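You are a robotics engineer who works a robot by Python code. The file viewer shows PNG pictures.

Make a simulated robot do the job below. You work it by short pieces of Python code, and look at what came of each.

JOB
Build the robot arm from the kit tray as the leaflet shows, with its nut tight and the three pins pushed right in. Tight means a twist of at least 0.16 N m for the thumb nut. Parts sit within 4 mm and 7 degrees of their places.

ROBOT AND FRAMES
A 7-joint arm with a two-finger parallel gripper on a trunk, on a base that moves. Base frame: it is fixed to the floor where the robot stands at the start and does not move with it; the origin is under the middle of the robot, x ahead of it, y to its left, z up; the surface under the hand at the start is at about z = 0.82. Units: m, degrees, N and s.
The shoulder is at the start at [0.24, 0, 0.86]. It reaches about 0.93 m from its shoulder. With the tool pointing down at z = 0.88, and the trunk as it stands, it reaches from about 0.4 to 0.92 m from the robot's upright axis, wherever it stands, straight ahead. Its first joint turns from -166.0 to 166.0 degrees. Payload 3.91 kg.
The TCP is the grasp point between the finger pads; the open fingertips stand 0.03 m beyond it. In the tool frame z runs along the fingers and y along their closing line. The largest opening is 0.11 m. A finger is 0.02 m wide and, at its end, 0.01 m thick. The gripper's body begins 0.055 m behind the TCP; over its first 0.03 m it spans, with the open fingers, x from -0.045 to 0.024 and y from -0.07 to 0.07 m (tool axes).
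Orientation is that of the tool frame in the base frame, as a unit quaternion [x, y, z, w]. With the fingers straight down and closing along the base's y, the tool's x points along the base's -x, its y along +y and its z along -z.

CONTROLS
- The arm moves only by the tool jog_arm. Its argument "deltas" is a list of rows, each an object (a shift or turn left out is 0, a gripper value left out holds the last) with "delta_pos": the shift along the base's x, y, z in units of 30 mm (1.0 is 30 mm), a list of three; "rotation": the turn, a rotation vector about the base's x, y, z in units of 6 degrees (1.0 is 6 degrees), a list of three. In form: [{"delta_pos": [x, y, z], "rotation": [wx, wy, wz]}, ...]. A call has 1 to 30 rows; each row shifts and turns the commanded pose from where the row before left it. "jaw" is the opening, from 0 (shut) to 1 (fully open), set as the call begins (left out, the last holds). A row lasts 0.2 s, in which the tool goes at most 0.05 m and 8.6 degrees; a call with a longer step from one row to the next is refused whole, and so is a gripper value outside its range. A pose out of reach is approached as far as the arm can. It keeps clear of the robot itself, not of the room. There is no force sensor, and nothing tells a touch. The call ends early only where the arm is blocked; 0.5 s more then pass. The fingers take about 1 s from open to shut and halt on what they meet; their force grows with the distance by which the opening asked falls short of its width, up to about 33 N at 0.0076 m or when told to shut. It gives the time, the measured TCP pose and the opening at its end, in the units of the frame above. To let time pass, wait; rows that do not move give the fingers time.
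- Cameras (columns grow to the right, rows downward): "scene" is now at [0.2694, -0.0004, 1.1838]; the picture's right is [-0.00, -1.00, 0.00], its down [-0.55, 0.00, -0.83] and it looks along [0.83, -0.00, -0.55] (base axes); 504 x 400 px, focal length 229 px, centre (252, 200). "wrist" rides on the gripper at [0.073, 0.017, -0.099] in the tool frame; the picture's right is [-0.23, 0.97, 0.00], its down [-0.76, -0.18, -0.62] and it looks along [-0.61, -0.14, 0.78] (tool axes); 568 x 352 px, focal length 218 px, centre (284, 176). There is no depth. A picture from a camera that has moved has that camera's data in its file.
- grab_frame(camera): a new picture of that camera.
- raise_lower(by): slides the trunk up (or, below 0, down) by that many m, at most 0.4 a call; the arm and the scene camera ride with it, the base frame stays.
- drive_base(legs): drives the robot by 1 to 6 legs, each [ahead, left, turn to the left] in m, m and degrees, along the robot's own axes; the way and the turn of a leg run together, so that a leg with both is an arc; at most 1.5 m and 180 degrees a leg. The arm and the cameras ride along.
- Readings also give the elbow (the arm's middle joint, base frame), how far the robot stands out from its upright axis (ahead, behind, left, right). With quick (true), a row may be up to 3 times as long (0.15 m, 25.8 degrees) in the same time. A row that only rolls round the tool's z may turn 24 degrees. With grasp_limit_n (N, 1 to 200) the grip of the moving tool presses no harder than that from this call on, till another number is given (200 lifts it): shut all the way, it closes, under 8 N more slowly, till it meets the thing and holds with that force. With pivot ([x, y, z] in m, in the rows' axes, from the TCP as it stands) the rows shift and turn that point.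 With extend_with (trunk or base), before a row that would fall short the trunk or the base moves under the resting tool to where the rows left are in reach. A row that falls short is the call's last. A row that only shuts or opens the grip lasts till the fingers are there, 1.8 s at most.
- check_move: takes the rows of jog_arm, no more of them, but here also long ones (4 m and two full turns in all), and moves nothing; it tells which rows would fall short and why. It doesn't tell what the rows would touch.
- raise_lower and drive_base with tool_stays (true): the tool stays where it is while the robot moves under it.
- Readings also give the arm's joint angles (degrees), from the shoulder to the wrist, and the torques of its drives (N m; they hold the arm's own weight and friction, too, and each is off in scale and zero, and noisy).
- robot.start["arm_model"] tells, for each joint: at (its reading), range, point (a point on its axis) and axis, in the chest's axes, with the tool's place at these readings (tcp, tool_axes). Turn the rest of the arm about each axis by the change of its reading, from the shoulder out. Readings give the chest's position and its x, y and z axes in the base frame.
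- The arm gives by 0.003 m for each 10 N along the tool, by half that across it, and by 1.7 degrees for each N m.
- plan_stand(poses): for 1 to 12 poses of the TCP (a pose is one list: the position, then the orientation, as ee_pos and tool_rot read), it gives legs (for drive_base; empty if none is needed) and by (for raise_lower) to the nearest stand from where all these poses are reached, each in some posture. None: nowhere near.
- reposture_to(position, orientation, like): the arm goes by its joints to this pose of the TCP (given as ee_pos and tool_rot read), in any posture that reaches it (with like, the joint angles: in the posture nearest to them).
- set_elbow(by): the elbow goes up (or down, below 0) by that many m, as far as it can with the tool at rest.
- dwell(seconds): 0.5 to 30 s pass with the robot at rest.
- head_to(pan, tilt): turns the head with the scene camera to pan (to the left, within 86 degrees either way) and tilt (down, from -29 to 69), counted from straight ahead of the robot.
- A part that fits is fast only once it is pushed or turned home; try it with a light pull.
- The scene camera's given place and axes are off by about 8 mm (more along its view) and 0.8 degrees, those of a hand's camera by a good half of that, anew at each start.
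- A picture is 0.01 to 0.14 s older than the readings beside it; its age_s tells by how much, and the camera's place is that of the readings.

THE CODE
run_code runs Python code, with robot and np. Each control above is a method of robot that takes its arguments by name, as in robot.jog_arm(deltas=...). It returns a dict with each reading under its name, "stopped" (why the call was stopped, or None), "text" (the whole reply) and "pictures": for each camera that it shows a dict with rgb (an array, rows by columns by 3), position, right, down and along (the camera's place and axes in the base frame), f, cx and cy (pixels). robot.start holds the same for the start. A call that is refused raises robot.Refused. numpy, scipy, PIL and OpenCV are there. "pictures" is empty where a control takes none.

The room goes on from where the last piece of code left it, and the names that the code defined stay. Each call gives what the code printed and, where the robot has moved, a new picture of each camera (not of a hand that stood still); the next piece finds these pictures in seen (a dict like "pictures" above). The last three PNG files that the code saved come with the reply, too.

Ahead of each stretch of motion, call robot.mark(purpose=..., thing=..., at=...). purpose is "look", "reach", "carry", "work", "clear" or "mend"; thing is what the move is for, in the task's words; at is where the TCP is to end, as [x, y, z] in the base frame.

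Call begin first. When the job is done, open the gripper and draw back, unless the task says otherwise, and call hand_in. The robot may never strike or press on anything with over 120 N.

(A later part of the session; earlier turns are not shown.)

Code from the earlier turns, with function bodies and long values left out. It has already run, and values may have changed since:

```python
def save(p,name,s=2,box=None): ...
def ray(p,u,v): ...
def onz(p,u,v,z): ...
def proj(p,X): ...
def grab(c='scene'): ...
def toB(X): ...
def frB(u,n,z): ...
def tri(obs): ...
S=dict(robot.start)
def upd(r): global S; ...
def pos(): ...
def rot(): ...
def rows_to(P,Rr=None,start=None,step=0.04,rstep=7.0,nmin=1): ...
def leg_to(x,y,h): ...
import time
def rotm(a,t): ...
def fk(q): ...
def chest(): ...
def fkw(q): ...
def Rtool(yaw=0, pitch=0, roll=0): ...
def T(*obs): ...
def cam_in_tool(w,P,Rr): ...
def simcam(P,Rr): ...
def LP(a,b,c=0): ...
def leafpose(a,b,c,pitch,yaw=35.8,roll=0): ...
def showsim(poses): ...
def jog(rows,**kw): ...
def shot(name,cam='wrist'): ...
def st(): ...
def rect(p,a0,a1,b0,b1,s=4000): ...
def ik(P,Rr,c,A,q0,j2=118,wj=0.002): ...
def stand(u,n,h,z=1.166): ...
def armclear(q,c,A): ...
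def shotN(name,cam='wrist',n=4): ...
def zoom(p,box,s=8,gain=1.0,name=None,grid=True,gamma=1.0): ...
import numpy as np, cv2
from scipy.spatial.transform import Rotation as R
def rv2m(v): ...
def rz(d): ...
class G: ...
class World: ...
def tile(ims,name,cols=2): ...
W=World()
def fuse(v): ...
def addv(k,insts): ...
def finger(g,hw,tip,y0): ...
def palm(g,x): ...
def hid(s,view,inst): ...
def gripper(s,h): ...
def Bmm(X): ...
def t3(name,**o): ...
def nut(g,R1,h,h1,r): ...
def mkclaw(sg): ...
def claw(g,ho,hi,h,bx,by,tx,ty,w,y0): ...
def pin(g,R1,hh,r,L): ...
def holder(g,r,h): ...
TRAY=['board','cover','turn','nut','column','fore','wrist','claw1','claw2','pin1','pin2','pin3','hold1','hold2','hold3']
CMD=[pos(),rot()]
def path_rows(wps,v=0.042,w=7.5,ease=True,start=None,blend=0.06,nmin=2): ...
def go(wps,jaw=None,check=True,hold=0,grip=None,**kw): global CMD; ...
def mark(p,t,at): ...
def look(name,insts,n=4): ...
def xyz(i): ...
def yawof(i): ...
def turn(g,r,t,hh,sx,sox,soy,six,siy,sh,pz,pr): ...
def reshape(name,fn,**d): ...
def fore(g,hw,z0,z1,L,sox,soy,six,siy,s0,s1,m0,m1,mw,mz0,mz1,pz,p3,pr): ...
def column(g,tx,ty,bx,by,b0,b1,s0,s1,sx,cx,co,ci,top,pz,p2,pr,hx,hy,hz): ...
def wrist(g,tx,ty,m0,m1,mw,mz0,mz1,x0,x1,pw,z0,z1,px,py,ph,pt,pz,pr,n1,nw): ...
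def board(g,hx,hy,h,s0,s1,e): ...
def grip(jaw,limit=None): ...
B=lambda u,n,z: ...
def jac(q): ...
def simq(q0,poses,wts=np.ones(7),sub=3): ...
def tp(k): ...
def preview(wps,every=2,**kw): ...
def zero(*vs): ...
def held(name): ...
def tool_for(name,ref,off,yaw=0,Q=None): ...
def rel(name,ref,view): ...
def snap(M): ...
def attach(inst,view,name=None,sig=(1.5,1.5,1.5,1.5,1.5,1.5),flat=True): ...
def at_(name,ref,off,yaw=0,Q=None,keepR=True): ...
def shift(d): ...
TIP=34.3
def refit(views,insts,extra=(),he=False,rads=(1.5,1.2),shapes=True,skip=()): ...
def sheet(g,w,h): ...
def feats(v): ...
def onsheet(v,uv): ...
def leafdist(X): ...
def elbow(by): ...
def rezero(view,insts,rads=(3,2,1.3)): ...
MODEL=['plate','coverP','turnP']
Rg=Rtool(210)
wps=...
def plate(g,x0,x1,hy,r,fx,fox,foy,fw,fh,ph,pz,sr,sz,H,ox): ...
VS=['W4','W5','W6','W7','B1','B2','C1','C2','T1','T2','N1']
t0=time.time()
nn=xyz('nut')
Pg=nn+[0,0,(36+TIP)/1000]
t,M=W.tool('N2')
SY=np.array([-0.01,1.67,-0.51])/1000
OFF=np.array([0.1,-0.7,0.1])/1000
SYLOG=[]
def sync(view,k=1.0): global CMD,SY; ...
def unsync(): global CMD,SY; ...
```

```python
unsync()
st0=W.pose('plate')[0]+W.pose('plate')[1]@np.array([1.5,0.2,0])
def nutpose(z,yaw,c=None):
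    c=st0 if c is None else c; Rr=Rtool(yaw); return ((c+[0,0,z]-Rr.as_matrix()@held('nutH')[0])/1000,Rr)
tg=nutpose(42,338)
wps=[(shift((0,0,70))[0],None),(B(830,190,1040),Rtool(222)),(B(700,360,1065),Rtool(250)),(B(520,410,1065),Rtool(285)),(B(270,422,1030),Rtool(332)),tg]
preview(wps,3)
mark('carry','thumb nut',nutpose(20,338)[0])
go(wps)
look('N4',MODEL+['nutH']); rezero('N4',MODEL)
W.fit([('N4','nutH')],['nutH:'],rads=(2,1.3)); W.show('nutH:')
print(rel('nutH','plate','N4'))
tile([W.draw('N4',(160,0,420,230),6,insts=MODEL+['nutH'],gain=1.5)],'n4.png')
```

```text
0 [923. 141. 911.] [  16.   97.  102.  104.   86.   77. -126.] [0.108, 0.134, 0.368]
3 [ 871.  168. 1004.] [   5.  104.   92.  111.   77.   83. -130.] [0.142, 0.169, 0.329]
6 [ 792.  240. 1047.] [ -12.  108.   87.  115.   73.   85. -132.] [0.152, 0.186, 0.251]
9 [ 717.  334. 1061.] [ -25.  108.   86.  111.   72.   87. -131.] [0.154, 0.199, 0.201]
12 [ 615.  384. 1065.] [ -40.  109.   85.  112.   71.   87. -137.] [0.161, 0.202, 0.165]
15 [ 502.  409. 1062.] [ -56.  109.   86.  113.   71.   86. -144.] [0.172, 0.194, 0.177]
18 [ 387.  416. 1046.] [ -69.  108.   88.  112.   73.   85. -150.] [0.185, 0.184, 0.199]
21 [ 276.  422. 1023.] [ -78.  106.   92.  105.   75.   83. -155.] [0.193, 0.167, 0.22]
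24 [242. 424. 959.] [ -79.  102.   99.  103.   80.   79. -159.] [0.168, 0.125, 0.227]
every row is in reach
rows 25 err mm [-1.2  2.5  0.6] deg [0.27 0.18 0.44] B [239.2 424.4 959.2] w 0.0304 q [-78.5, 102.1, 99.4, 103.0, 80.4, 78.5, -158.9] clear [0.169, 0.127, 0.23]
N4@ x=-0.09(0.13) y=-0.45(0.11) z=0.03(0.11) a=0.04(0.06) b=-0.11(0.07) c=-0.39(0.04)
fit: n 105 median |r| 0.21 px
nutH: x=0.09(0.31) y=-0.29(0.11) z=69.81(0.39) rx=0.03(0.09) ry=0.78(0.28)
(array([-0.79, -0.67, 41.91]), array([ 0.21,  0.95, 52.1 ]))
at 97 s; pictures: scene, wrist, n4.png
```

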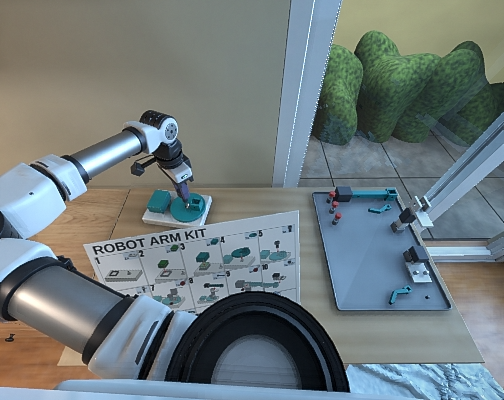

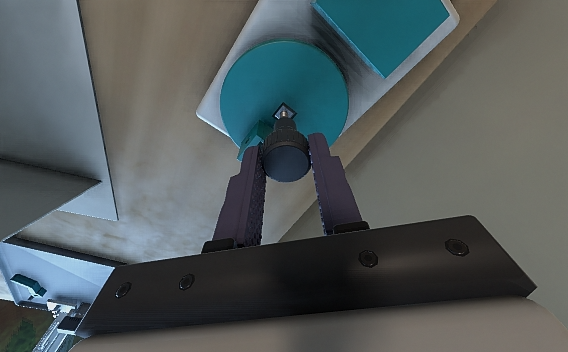

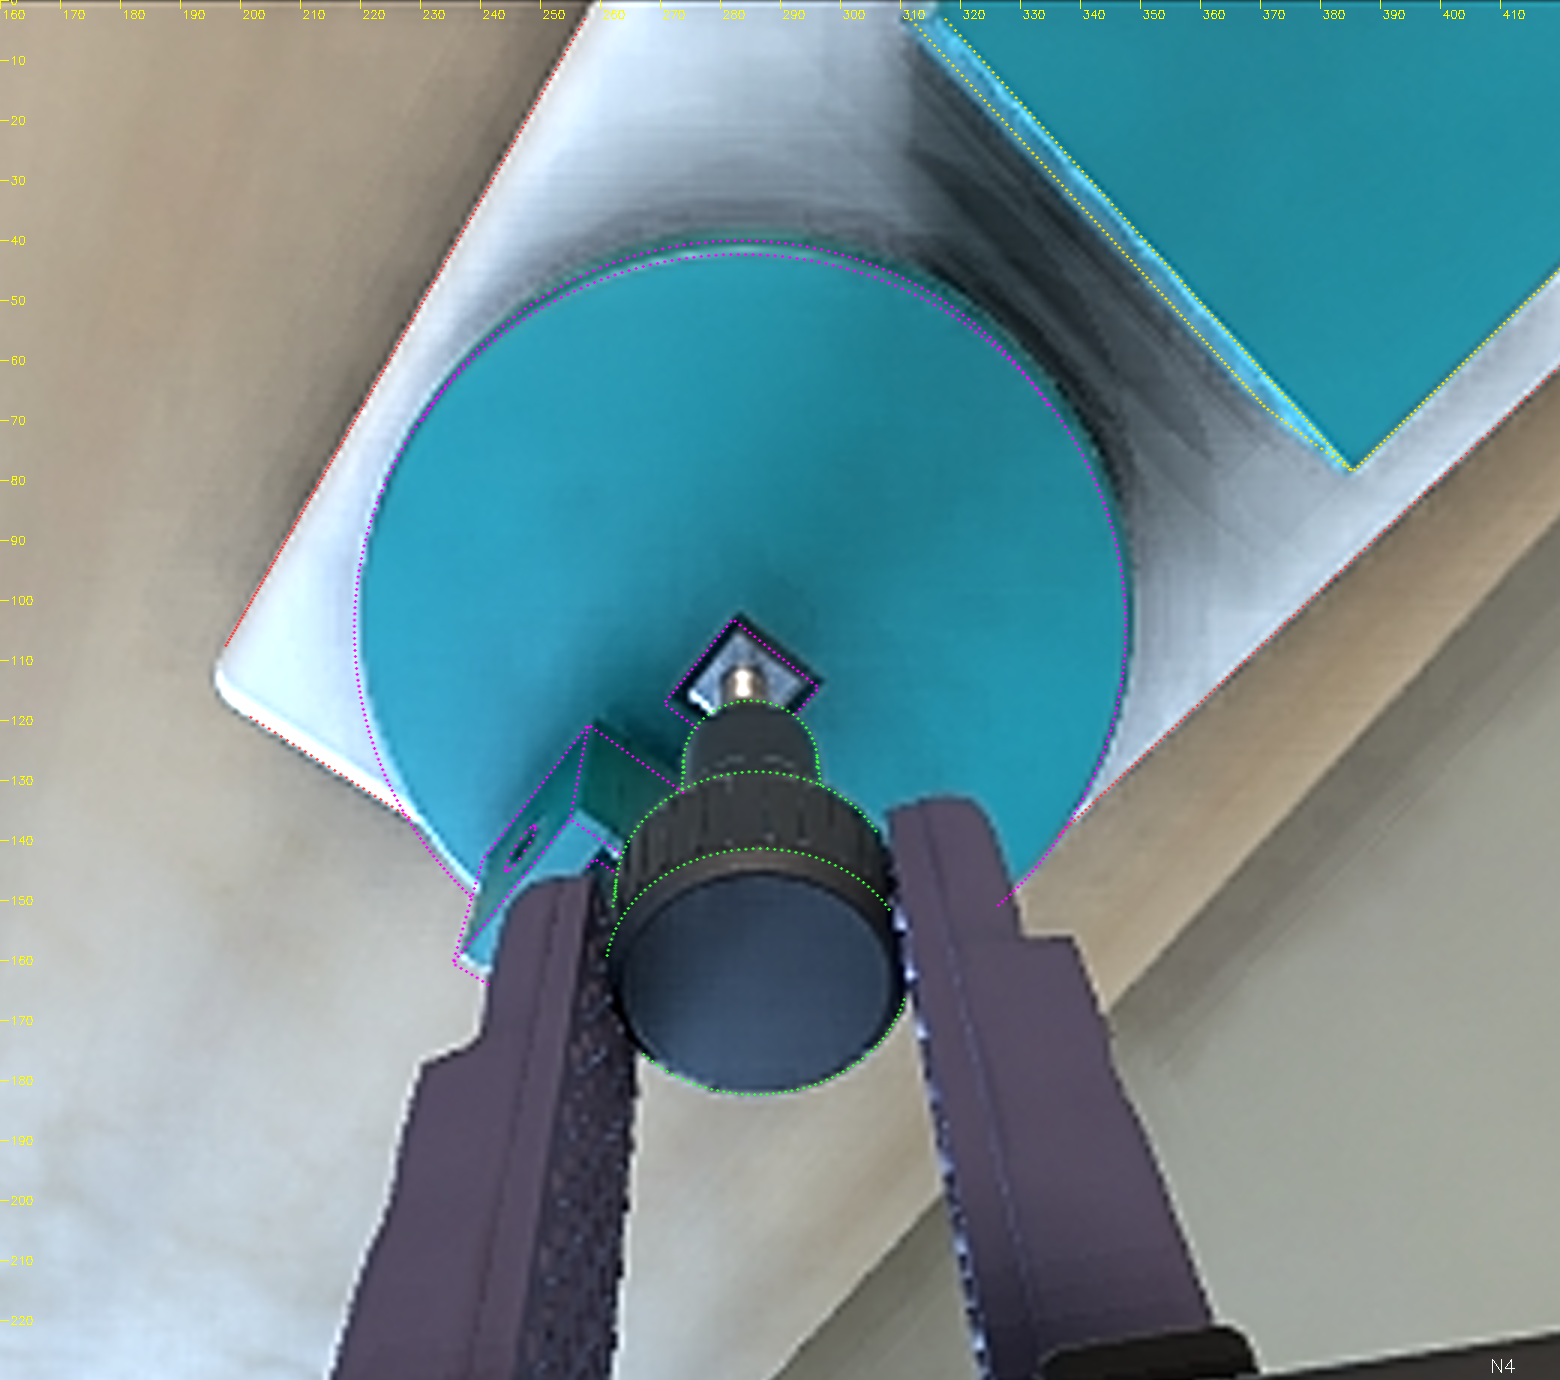

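```python
PV=['P1','P2','P3','P6','P7','C4','C7','T7','N4']
W.prior['plate:z']=(847.8,0.7)
refit(PV,['plate','boardP','coverP','turnP'],shapes=False,extra=['plate.'],rads=(2,1.5,1.2))
W.show('plate:','plate.','turnP:','coverP:',*[v+'@' for v in PV])
print(rel('nutH','turnP','N4'))
print(W.tri({'P1':(298.8,104.2),'T7':(275,82.2)},'turnP'))
tile([W.draw('N4',(255,92,315,135),15,insts=MODEL+['nutH'],gain=1.5),W.draw('T7',(245,55,305,98),15,insts=MODEL,gain=1.5)],'n4.png')
```

```text
fit: n 4473 median |r| 0.11 px
plate: x=961.24(0.23) y=-38.03(0.50) z=846.90(0.28) yaw=-74.03(0.04)
plate. x0=-139.34(0.52) x1=60.03(0.52) hy=64.86(0.09) r=3.87(0.33) fx=-97.72(0.51) fox=20.86(0.07) foy=32.05(0.06) fw=1.86(0.04) fh=12.77(0.12) ph=7.98(0.36) sr=3.16(0.15) sz=27.64(0.63) H=32.60(1.11) ox=1.11(0.52)
turnP: x=1.25(0.50) y=0.43(0.06) z=0.26(0.26) yaw=-0.09(0.13)
coverP: x=-97.48(0.50) y=-0.10(0.09) z=1.36(0.27) yaw=180.28(0.10)
P1@ x=0.23(0.29) y=0.27(0.32) z=0.81(0.27) a=0.11(0.08) b=0.00(0.08) c=0.02(0.06)
P2@ x=-0.61(0.24) y=0.20(0.24) z=-0.64(0.21) a=0.08(0.09) b=0.07(0.08) c=0.00(0.06)
P3@ x=0.03(0.21) y=0.33(0.20) z=-0.09(0.19) a=0.01(0.08) b=0.03(0.08) c=0.04(0.06)
P6@ x=0.17(0.19) y=0.47(0.19) z=0.48(0.18) a=-0.03(0.07) b=-0.02(0.07) c=0.04(0.05)
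P7@ x=0.14(0.20) y=-0.37(0.20) z=0.51(0.18) a=0.02(0.07) b=0.03(0.07) c=0.06(0.05)
C4@ x=0.11(0.24) y=-0.14(0.22) z=-0.37(0.21) a=0.02(0.08) b=0.01(0.09) c=0.06(0.06)
C7@ x=0.05(0.22) y=-0.81(0.23) z=1.09(0.19) a=0.11(0.08) b=0.01(0.08) c=0.07(0.06)
T7@ x=-0.13(0.23) y=0.56(0.24) z=-1.32(0.20) a=-0.09(0.08) b=-0.02(0.07) c=0.01(0.06)
N4@ x=0.02(0.22) y=-0.50(0.24) z=-0.01(0.21) a=0.16(0.07) b=0.01(0.08) c=-0.32(0.05)
(array([-2.18, -1.01, 41.78]), array([ 0.27,  1.1 , 52.25]))
(array([ 0.079 , -0.3878, 28.1299]), [0.3, 0.4])
at 97 s; pictures: n4.png
```

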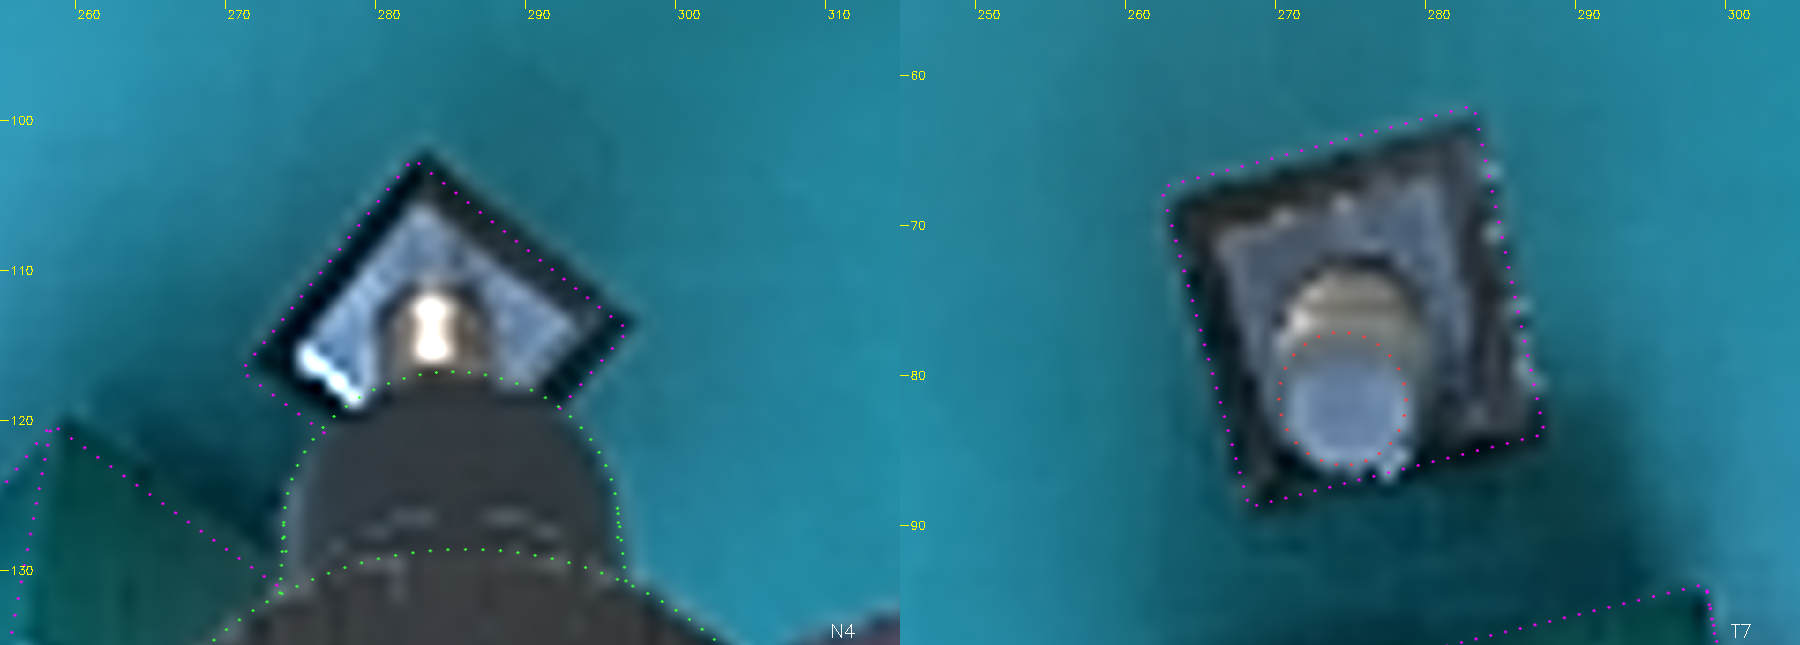

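```python
st0=W.pose('plate')[0]+W.pose('plate')[1]@np.array([1.2,0.05,0])
sync('N4',0.3)
def nutgo(z): return ((st0+[0,0,z]-CMD[1].as_matrix()@held('nutH')[0])/1000,None)
go([nutgo(31.5)],v=0.006)
look('N5',MODEL+['nutH']); rezero('N5',MODEL)
print(rel('nutH','plate','N5'),S['joint torques'])
```

```text
offset [-1.02  0.87  0.23] [0.4  0.18 0.12]
rows 4 err mm [-0.1 -1.4 -1.1] deg [0.15 0.13 0.29] B [243.2 423.7 947.1] w 0.0304 q [-78.2, 101.4, 100.4, 103.2, 81.3, 77.6, -159.3] clear [0.164, 0.12, 0.229]
N5@ x=0.01(0.12) y=0.89(0.12) z=0.86(0.11) a=-0.03(0.07) b=-0.15(0.06) c=-0.03(0.04)
(array([ 1.18, -0.11, 32.21]), array([ 0.11,  0.91, 52.37])) [-0.22, 16.33, -9.53, -0.19, 0.14, 0.09, 0.06]
at 98 s; pictures: scene, wrist
```

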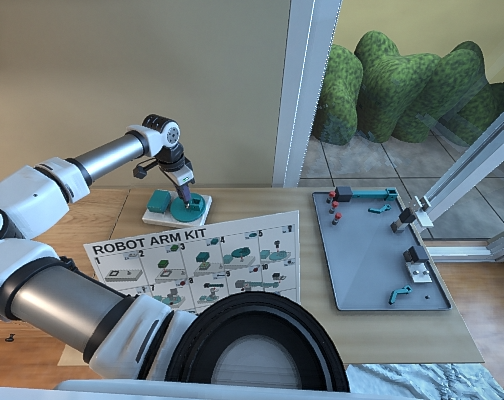

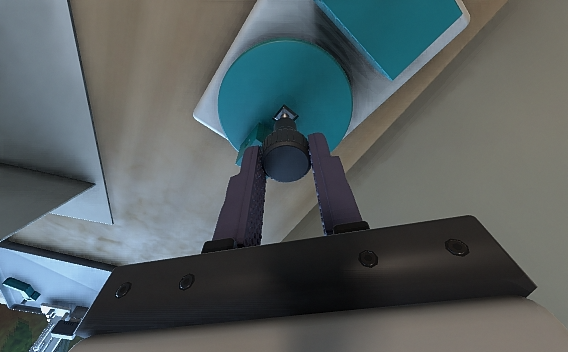

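```python
sync('N5')
def nutlook(name):
    look(name,MODEL+['nutH'],n=3); W.fit([(name,i) for i in MODEL],[name+'@'],rads=(3,2,1.3),verbose=False)
    W.fit([(name,'nutH')],['nutH:'],rads=(2,1.3),verbose=False)
    d,a=rel('nutH','plate',name); t,M=W.tool(name)
    print(name,'nut',d,a,'in hand',np.round(held('nutH')[0],2),'tool-cmd',np.round(t-CMD[0]*1000,1),'tq',S['joint torques']); return d,(t-CMD[0]*1000)[2]
mark('work','thumb nut',nutgo(13)[0])
go([shift((0,0,-9))],v=0.004)
d,e=nutlook('N6')
if e<1.5:
    go([shift((0,0,-6))],v=0.004); d,e=nutlook('N7')
```

```text
offset [-0.39 -0.33  0.84] [0.06 0.01 0.3 ]
rows 4 err mm [ 0.7  1.2 -1.6] deg [-0.03  0.14 -0.02] B [241.2 425.3 938.3] w 0.0304 q [-78.1, 100.7, 101.2, 103.0, 82.1, 76.9, -159.3] clear [0.16, 0.115, 0.229]
N6 nut [ 0.22  0.16 22.57] [ 0.27  0.78 52.47] in hand [ 0.04 -0.24 69.72] tool-cmd [-0.   0.8 -0.7] tq [0.23, 16.19, -9.5, -0.39, 0.3, 0.19, 0.12]
rows 4 err mm [-1.1  0.9 -1.4] deg [ 0.09  0.12 -0.02] B [240.7 423.5 932.5] w 0.0304 q [-77.9, 100.3, 101.8, 103.1, 82.7, 76.5, -159.5] clear [0.157, 0.111, 0.229]
N7 nut [ 0.19 -0.38 17.57] [ 0.31  0.85 52.47] in hand [ 0.4  -0.28 69.31] tool-cmd [-0.2  0.5 -0.1] tq [-0.25, 17.53, -9.55, -1.1, 0.04, 0.24, 0.18]
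at 100 s; pictures: scene, wrist
```

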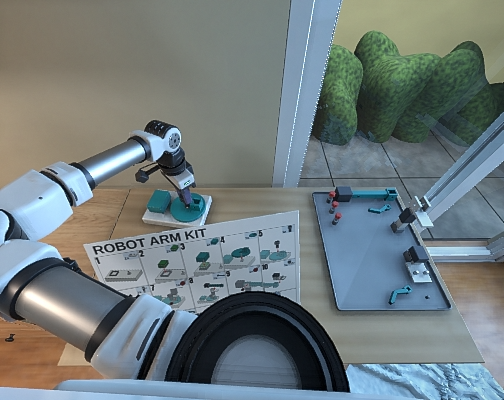

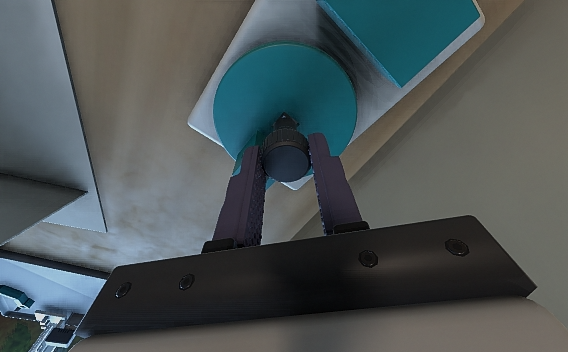

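```python
ex=W.pose('plate')[1]@np.array([0.5,0.2,0])
go([shift((ex[0],ex[1],-3.5))],v=0.004); d,e=nutlook('N8')
tile([W.draw(v,(245,95,335,190),9,insts=MODEL+['nutH'],gain=1.8,over=(v=='N8')) for v in ('N7','N8')],'n8.png')
```

```text
rows 2 err mm [-1.5  1.2  2. ] deg [ 0.09  0.12 -0.02] B [240.8 423.5 932.4] w 0.0304 q [-77.9, 100.2, 101.8, 103.0, 82.7, 76.4, -159.5] clear [0.157, 0.111, 0.229]
N8 nut [ 0.39 -0.63 16.82] [ 0.33  1.05 52.53] in hand [ 0.71 -0.31 69.08] tool-cmd [-0.5  0.6  2.4] tq [0.03, 13.92, -6.87, -0.47, 0.23, -0.05, 0.11]
at 100 s; pictures: scene, wrist, n8.png
```

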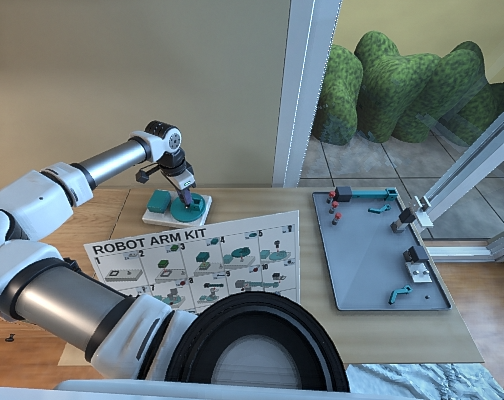

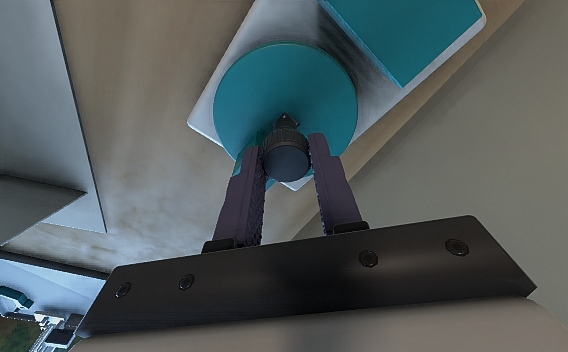

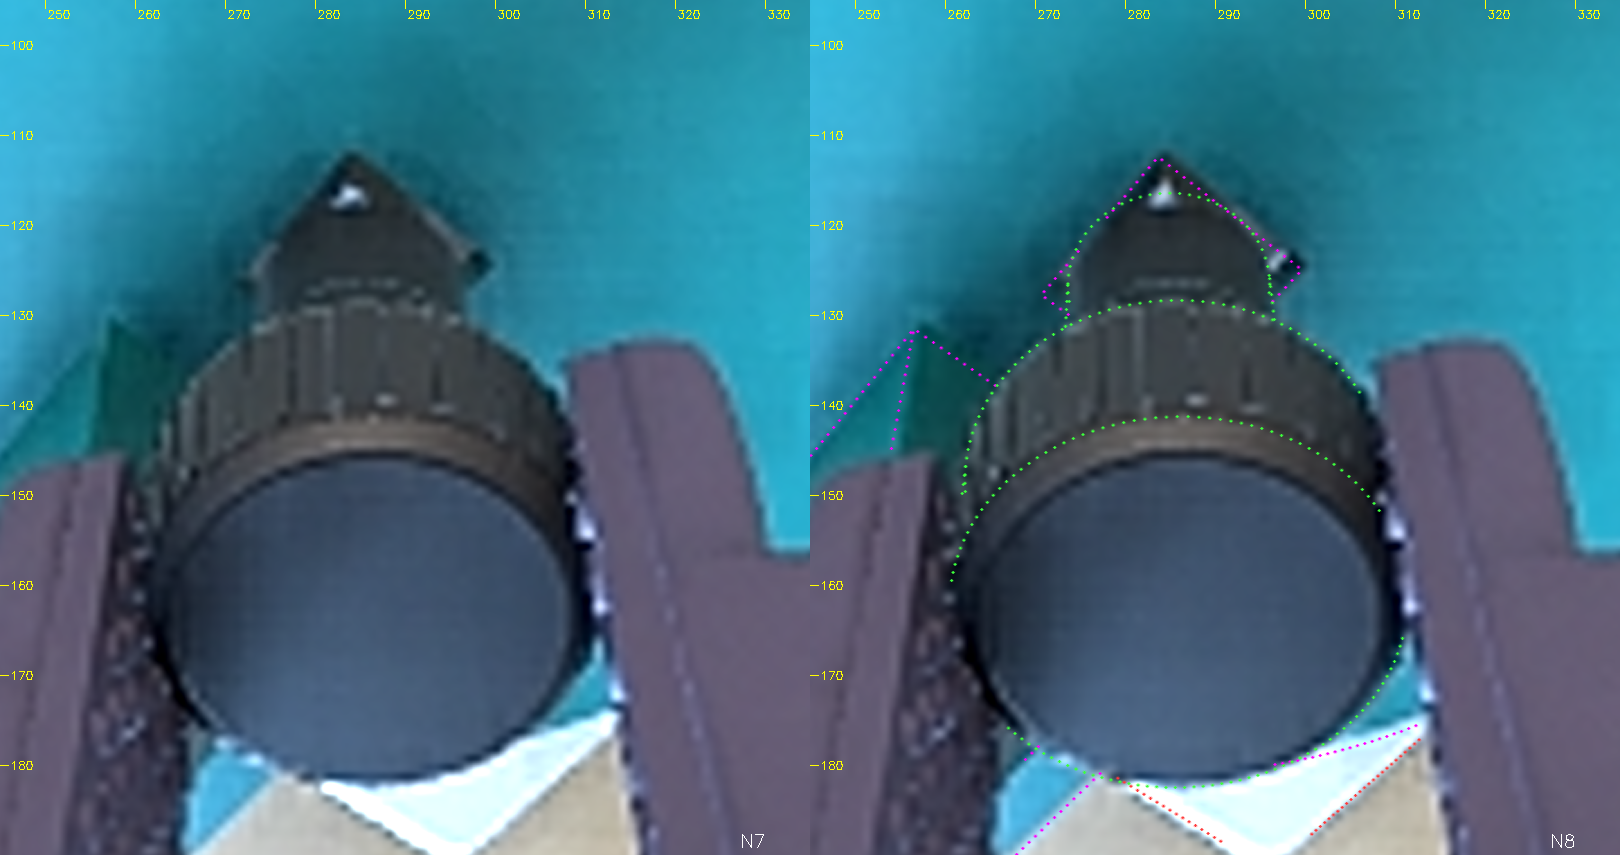

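```python
def roll(deg,step=20,jaw=None,grip=None,lead=0):
    global CMD
    n=int(np.ceil(abs(deg)/step)); ax=CMD[1].apply([0,0,1.])
    sp=np.ones(n+1); sp[0]=sp[-1]=0.5; sp=sp/sp.sum()*deg
    rows=[dict(delta_pos=[0,0,0])]*lead+[dict(rotation=[float(x) for x in ax*s/6]) for s in sp]
    c=robot.check_move(deltas=rows)['text']
    if 'every row' not in c: print(c); raise RuntimeError('reach')
    a={}
    if jaw is not None: a['jaw']=float(jaw)
    if grip is not None: a['grasp_limit_n']=grip
    r=jog(rows,**a); CMD=[CMD[0],R.from_rotvec(ax*deg,degrees=True)*CMD[1]]
    print('rolled',deg,'err mm',np.round((pos()-CMD[0])*1000,1),'deg',np.round((rot()*CMD[1].inv()).as_rotvec(degrees=True),2),'w',S['width'],'q',S['joint angles'],'tq',S['joint torques'],'t',S['clock'])
    if r.get('stopped') or 'short' in r['text']: print(r['text'])
    return r
print([l for l in S['text'].split('\n') if 'allow' in l], CMD[1].apply([0,0,1.]))
mark('work','thumb nut',CMD[0])
roll(318,jaw=0,grip=12)
d,e=nutlook('N9')
tile([W.draw('N9',(160,0,420,230),6,insts=MODEL+['nutH'],gain=1.5)],'n9.png')
```

```text
["joints allow a turn about the tool's z of: [330.0, -10.0]"] [-0.0011  0.0032 -1.    ]
rolled 318 err mm [-1.1  1.4  1.5] deg [ 0.06 -0.13  0.28] w 0.0308 q [-79.0, 94.1, 96.4, 103.1, 87.7, 82.9, 157.9] tq [1.01, 15.38, -9.23, 1.69, -0.35, -0.15, 0.18] t 104.2
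N9 nut [ 1.27 -0.39 15.99] [ 0.28  0.65 94.71] in hand [ 0.12 -0.21 69.46] tool-cmd [-0.8  0.1  1.9] tq [1.01, 15.38, -9.23, 1.69, -0.35, -0.15, 0.18]
at 104 s; pictures: scene, wrist, n9.png
```

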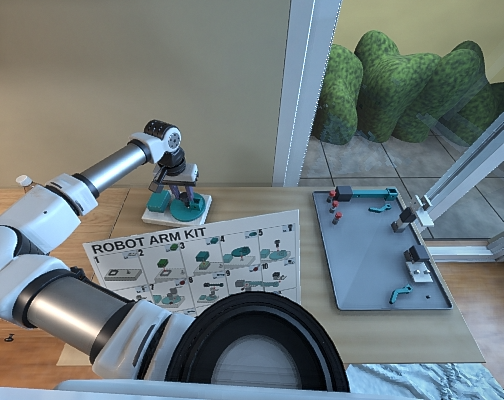

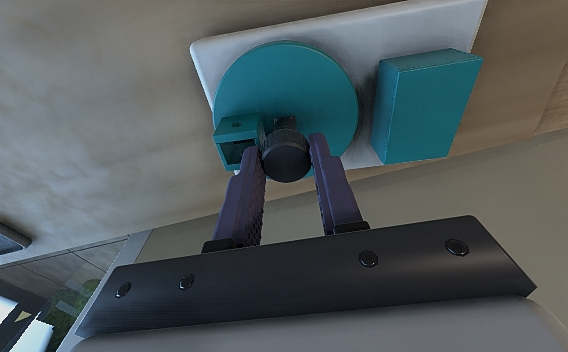

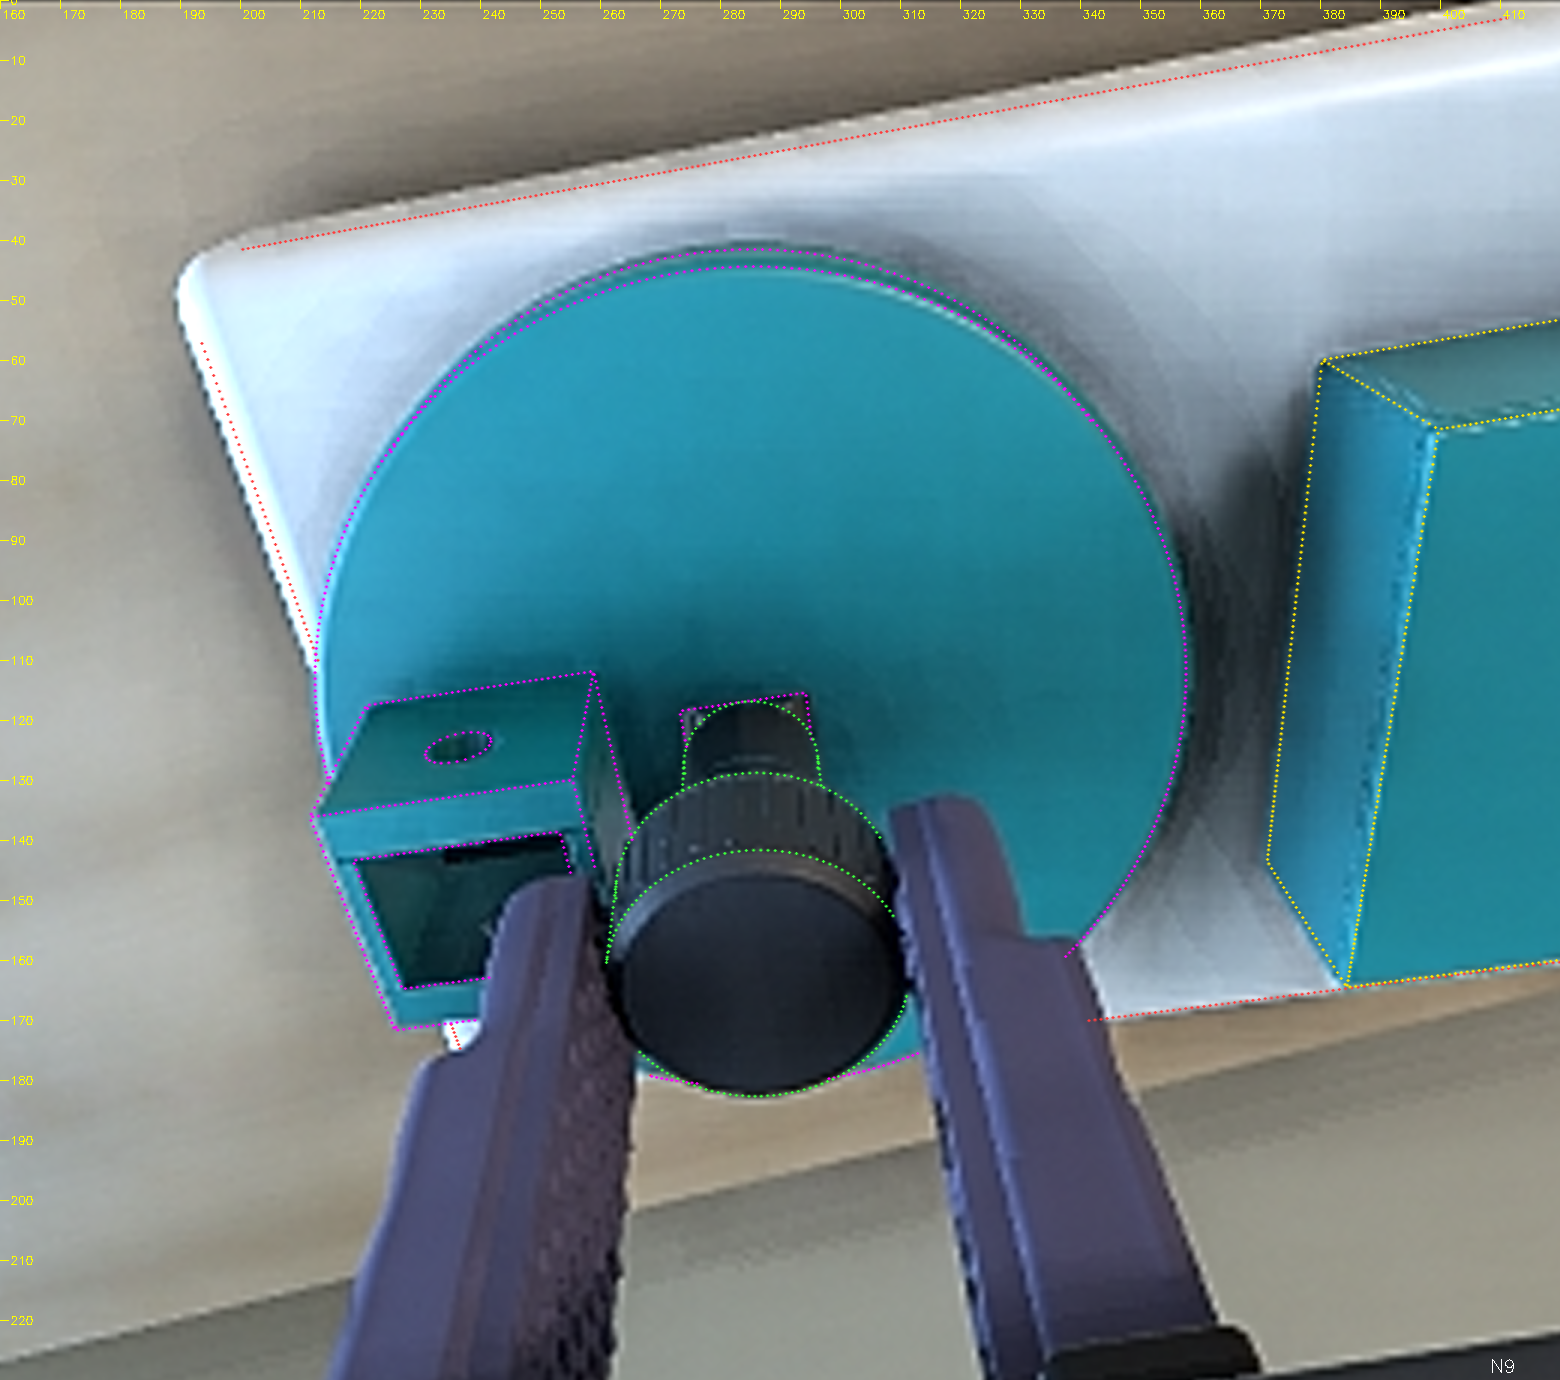

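```python
print(armclear(S['joint angles'],*chest()))
grip(0.38)
elbow(0.09)
roll(-318,step=23)
look('N10',MODEL,n=3); rezero('N10',MODEL)
W.place('nutP','nut',(1.2,0,16),0,parent='plate',sig=(.4,.4,2,1e-3,1e-3,1e-3)); W.views['N10']['insts'].append('nutP')
W.fit([('N10','nutP')],['nutP:'],rads=(2,1.3)); W.show('nutP:')
t,M=W.tool('N10'); print('nut in tool',M.T@(W.pose('nutP')[0]+[0,0,41]-t),'tips above plate',t[2]-TIP-W.p['plate:z'],S['joint torques'])
```

```text
[0.13, 0.084, 0.229]
width 0.0418 t 105.0
elbow [-75.2, 109.4, 110.1, 103.2, 74.6, 67.0, 160.4] [0.193, 0.141, 0.229]
rolled -318 err mm [0.2 0.4 0.3] deg [-0.36  0.21 -0.02] w 0.0418 q [-74.6, 110.6, 111.6, 102.9, 72.9, 65.7, -156.9] tq [-0.19, 16.62, -8.42, -1.66, 0.1, 0.14, 0.12] t 109.5
N10@ x=-0.67(0.09) y=0.02(0.07) z=-0.51(0.08) a=0.16(0.05) b=-0.07(0.06) c=0.15(0.03)
fit: n 136 median |r| 0.30 px
nutP: x=0.93(0.16) y=0.04(0.15) z=15.77(0.31)
nut in tool [ 0.3805 -0.0115 26.3795] tips above plate 48.85131124842644 [-0.19, 16.62, -8.42, -1.66, 0.1, 0.14, 0.12]
at 109 s; pictures: scene, wrist
```

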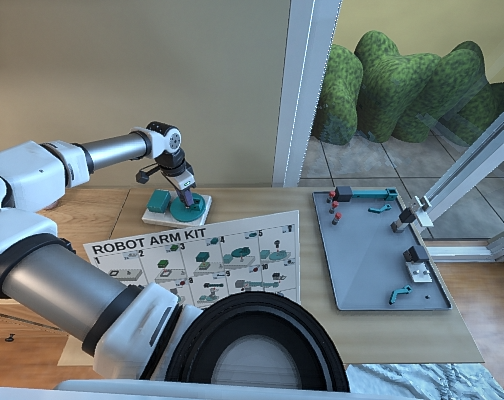

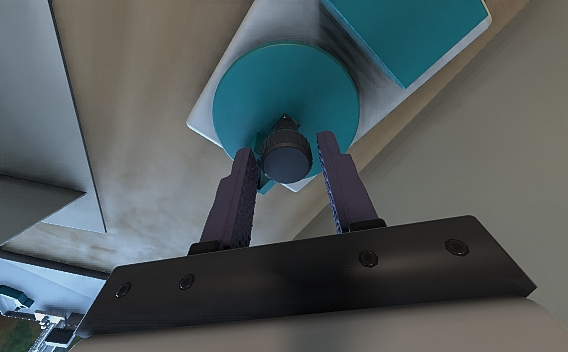

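```python
def nutz(name,z0):
    look(name,MODEL,n=3); W.fit([(name,i) for i in MODEL],[name+'@'],rads=(3,2,1.3),verbose=False)
    W.place('nut'+name,'nut',(1.2,0,z0),0,parent='plate',sig=(.15,.15,2,1e-3,1e-3,1e-3)); W.views[name]['insts'].append('nut'+name)
    W.fit([(name,'nut'+name)],['nut'+name+':'],rads=(2,1.3),verbose=False); W.show('nut'+name+':')
    t,M=W.tool(name); print('tool-cmd',np.round(t-CMD[0]*1000,1),'tips above plate',round(t[2]-TIP-W.p['plate:z'],1))
    return W.p['nut'+name+':z']
grip(0,12)
go([shift((0,0,-1.3))],nmin=1)
roll(318)
z=nutz('N11',15)
tile([W.draw(v,(245,95,335,190),9,insts=MODEL,gain=1.8,over=False) for v in ('N9','N11')],'n11.png')
```

```text
width 0.0306 t 111.0
rows 1 err mm [0.1 0.5 1.4] deg [-0.41 -0.02 -0.24] B [242.1 424.6 930.5] w 0.0306 q [-74.6, 110.5, 111.6, 102.8, 72.9, 65.7, -156.5] clear [0.198, 0.145, 0.23]
rolled 318 err mm [-1.5  0.1 -0.8] deg [ 0.18 -0.11 -0.3 ] w 0.0306 q [-78.7, 96.5, 99.1, 103.3, 86.0, 79.6, 158.2] tq [0.68, 15.43, -9.95, 1.79, -0.43, 0.04, 0.07] t 115.1
nutN11: x=1.13(0.08) y=0.09(0.13) z=15.16(0.21)
tool-cmd [-0.6  0.6  0.2] tips above plate 48.1
at 115 s; pictures: scene, wrist, n11.png
```

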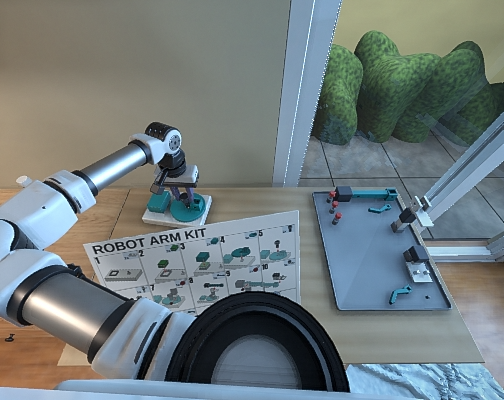

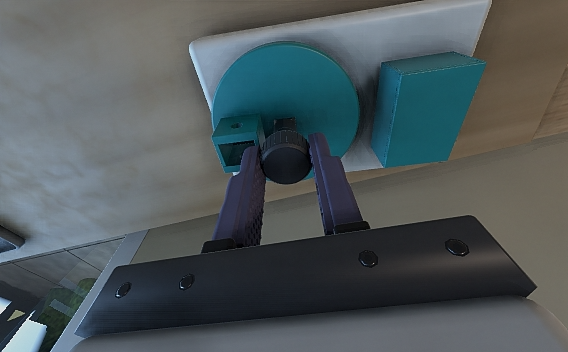

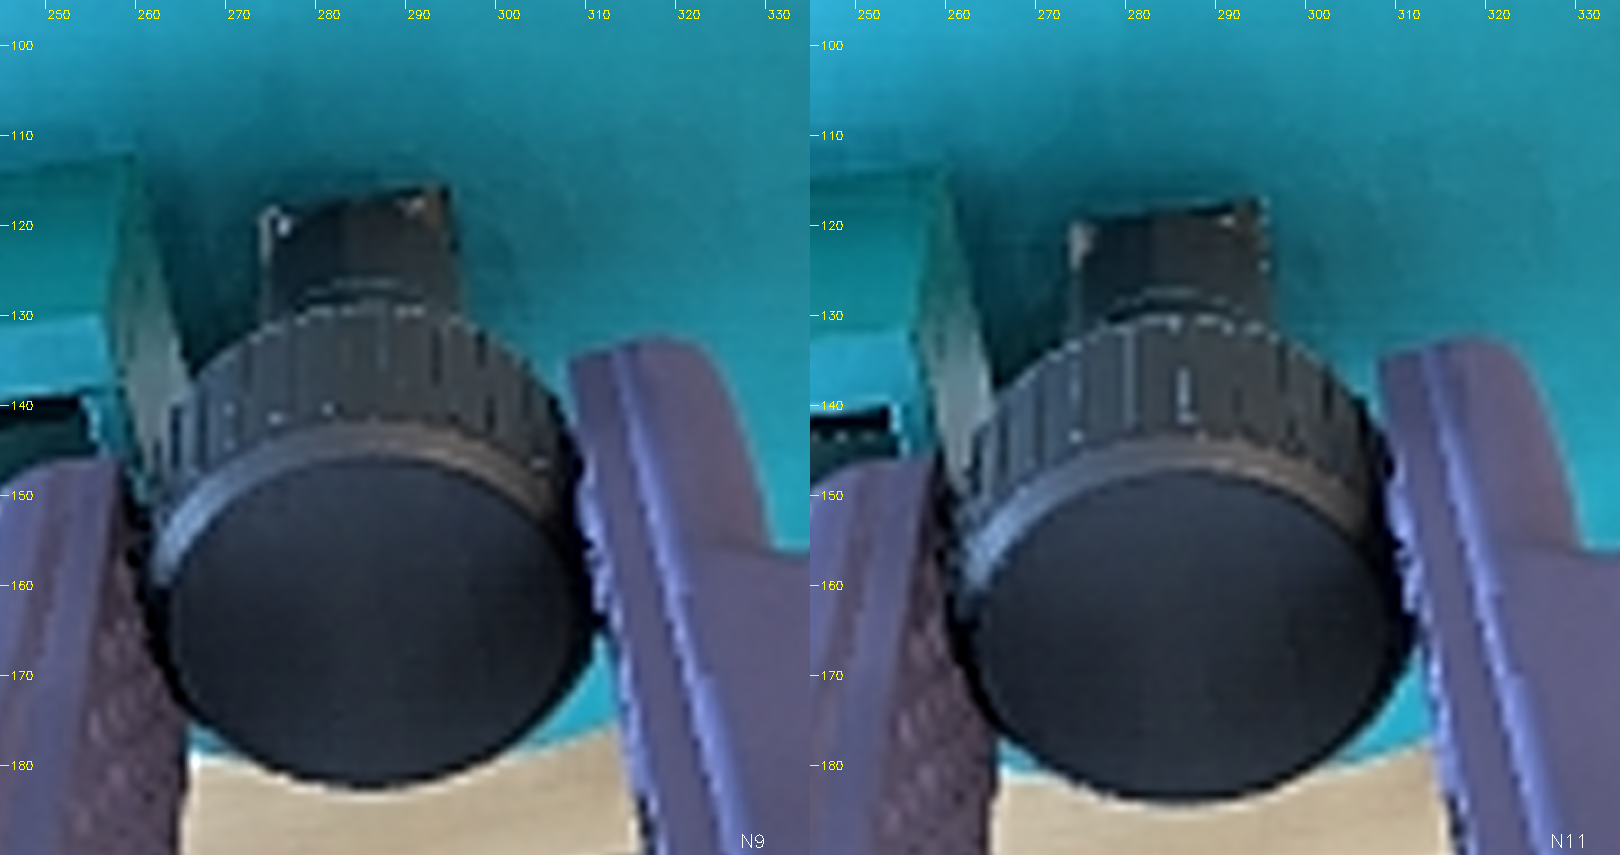

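```python
def stroke(name,z0,dz=-0.8,deg=322,back=None):
    grip(0.38)
    cl=armclear(S['joint angles'],*chest()); print(cl)
    if cl[1]<0.088: elbow(0.09)
    roll(-(back or deg),step=23)
    grip(0,12)
    if dz: go([shift((0,0,dz))],nmin=1)
    roll(deg); print(armclear(S['joint angles'],*chest()))
    return nutz(name,z0)
z=stroke('N12',14.3,dz=0,deg=326,back=322)
```

```text
width 0.0417 t 115.8
[0.141, 0.094, 0.228]
rolled -322 err mm [ 0.5  0.8 -0.5] deg [-0.15  0.16  0.17] w 0.0417 q [-74.5, 110.5, 111.7, 103.0, 73.3, 65.6, -161.2] tq [-0.34, 17.14, -8.3, -1.44, 0.1, 0.09, 0.05] t 119.4
width 0.0307 t 121.1
rolled 326 err mm [-0.3  0.5 -1.6] deg [ 0.16 -0.01 -0.13] w 0.0307 q [-78.5, 96.6, 99.3, 103.0, 85.8, 79.6, 162.3] tq [1.3, 17.17, -11.0, 0.72, -0.29, -0.08, 0.1] t 125.1
[0.141, 0.095, 0.229]
nutN12: x=1.21(0.08) y=0.03(0.12) z=13.68(0.21)
tool-cmd [-0.5  0.5 -0.9] tips above plate 47.0
at 125 s; pictures: scene, wrist
```

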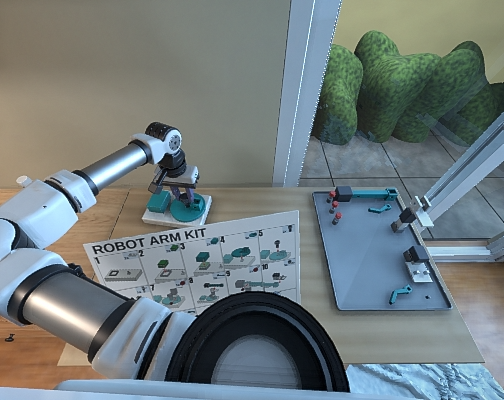

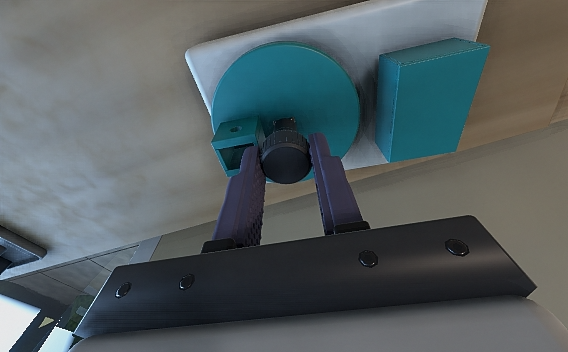

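```python
grip(0.38)
roll(-326,step=23); base7=[S['joint torques'][6]]
grip(0,12); base7.append(S['joint torques'][6])
tot=0
for dg in (120,70,68,68):
    roll(dg); tot+=dg
    if S['joint torques'][6]>0.28: break
print(tot,base7)
z=nutz('N13',13)
```

```text
width 0.0418 t 126.0
rolled -326 err mm [ 0.6 -0.1  0.8] deg [-0.03  0.15 -0.17] w 0.0418 q [-74.9, 109.6, 110.7, 103.0, 74.2, 66.5, -161.2] tq [0.32, 16.85, -8.47, -1.55, 0.02, 0.09, 0.15] t 129.5
width 0.0308 t 131.2
rolled 120 err mm [-1.7  1.5 -1. ] deg [0.21 0.21 0.11] w 0.0308 q [-77.1, 102.9, 104.6, 103.0, 80.5, 73.4, -43.3] tq [0.88, 16.54, -9.8, -0.05, -0.21, -0.23, 0.2] t 133.0
rolled 70 err mm [-1.1 -0.6 -1.5] deg [ 0.26 -0.17  0.25] w 0.0308 q [-78.1, 99.8, 101.7, 103.3, 83.4, 76.5, 26.0] tq [0.48, 15.83, -9.72, 1.01, -0.25, 0.04, 0.27] t 134.4
rolled 68 err mm [-2.4 -0.6 -1.3] deg [-0.26  0.02  0.15] w 0.0307 q [-78.4, 97.8, 100.1, 103.1, 84.5, 78.6, 94.2] tq [1.44, 15.82, -10.14, -0.77, 0.25, -0.36, 0.3] t 135.7
258 [0.15, 0.12]
nutN13: x=1.34(0.12) y=0.21(0.10) z=12.83(0.22)
tool-cmd [-0.4 -1.7  0.1] tips above plate 48.0
at 136 s; pictures: scene, wrist
```

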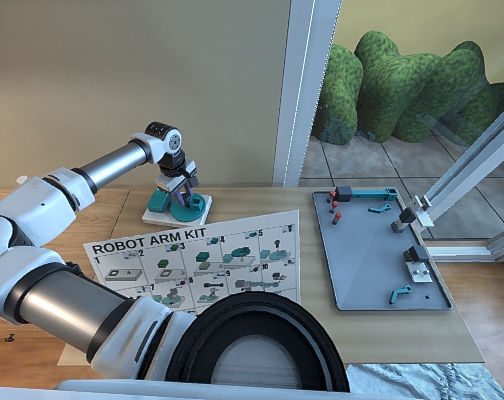

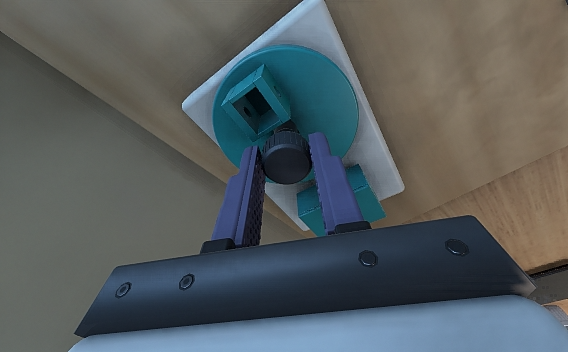

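```python
def tq7(n=4):
    v=[S['joint torques'][6]]
    for i in range(n): v.append(upd(robot.head_to(pan=3,tilt=52))['joint torques'][6])
    print('j7',v,round(np.mean(v),3),'t',S['clock']); return np.mean(v)
tq7()
roll(20,step=10,jaw=0,grip=23,lead=2); tq7()
look('N14',MODEL,n=3)
tile([W.draw(v,(245,105,335,190),10,insts=MODEL,gain=1.8,over=False) for v in ('N13','N14')],'n14.png')
```

```text
j7 [0.3, 0.29, 0.26, 0.28, 0.25] 0.276 t 139.7
rolled 20 err mm [-2.7 -0.5 -1.4] deg [-0.05  0.16  0.75] w 0.0311 q [-78.5, 97.4, 99.8, 103.1, 85.0, 79.1, 113.5] tq [1.8, 16.1, -10.68, 0.93, 0.31, -1.0, 0.5] t 141.1
j7 [0.5, 0.44, 0.41, 0.41, 0.45] 0.442 t 145.1
at 145 s; pictures: scene, wrist, n14.png
```

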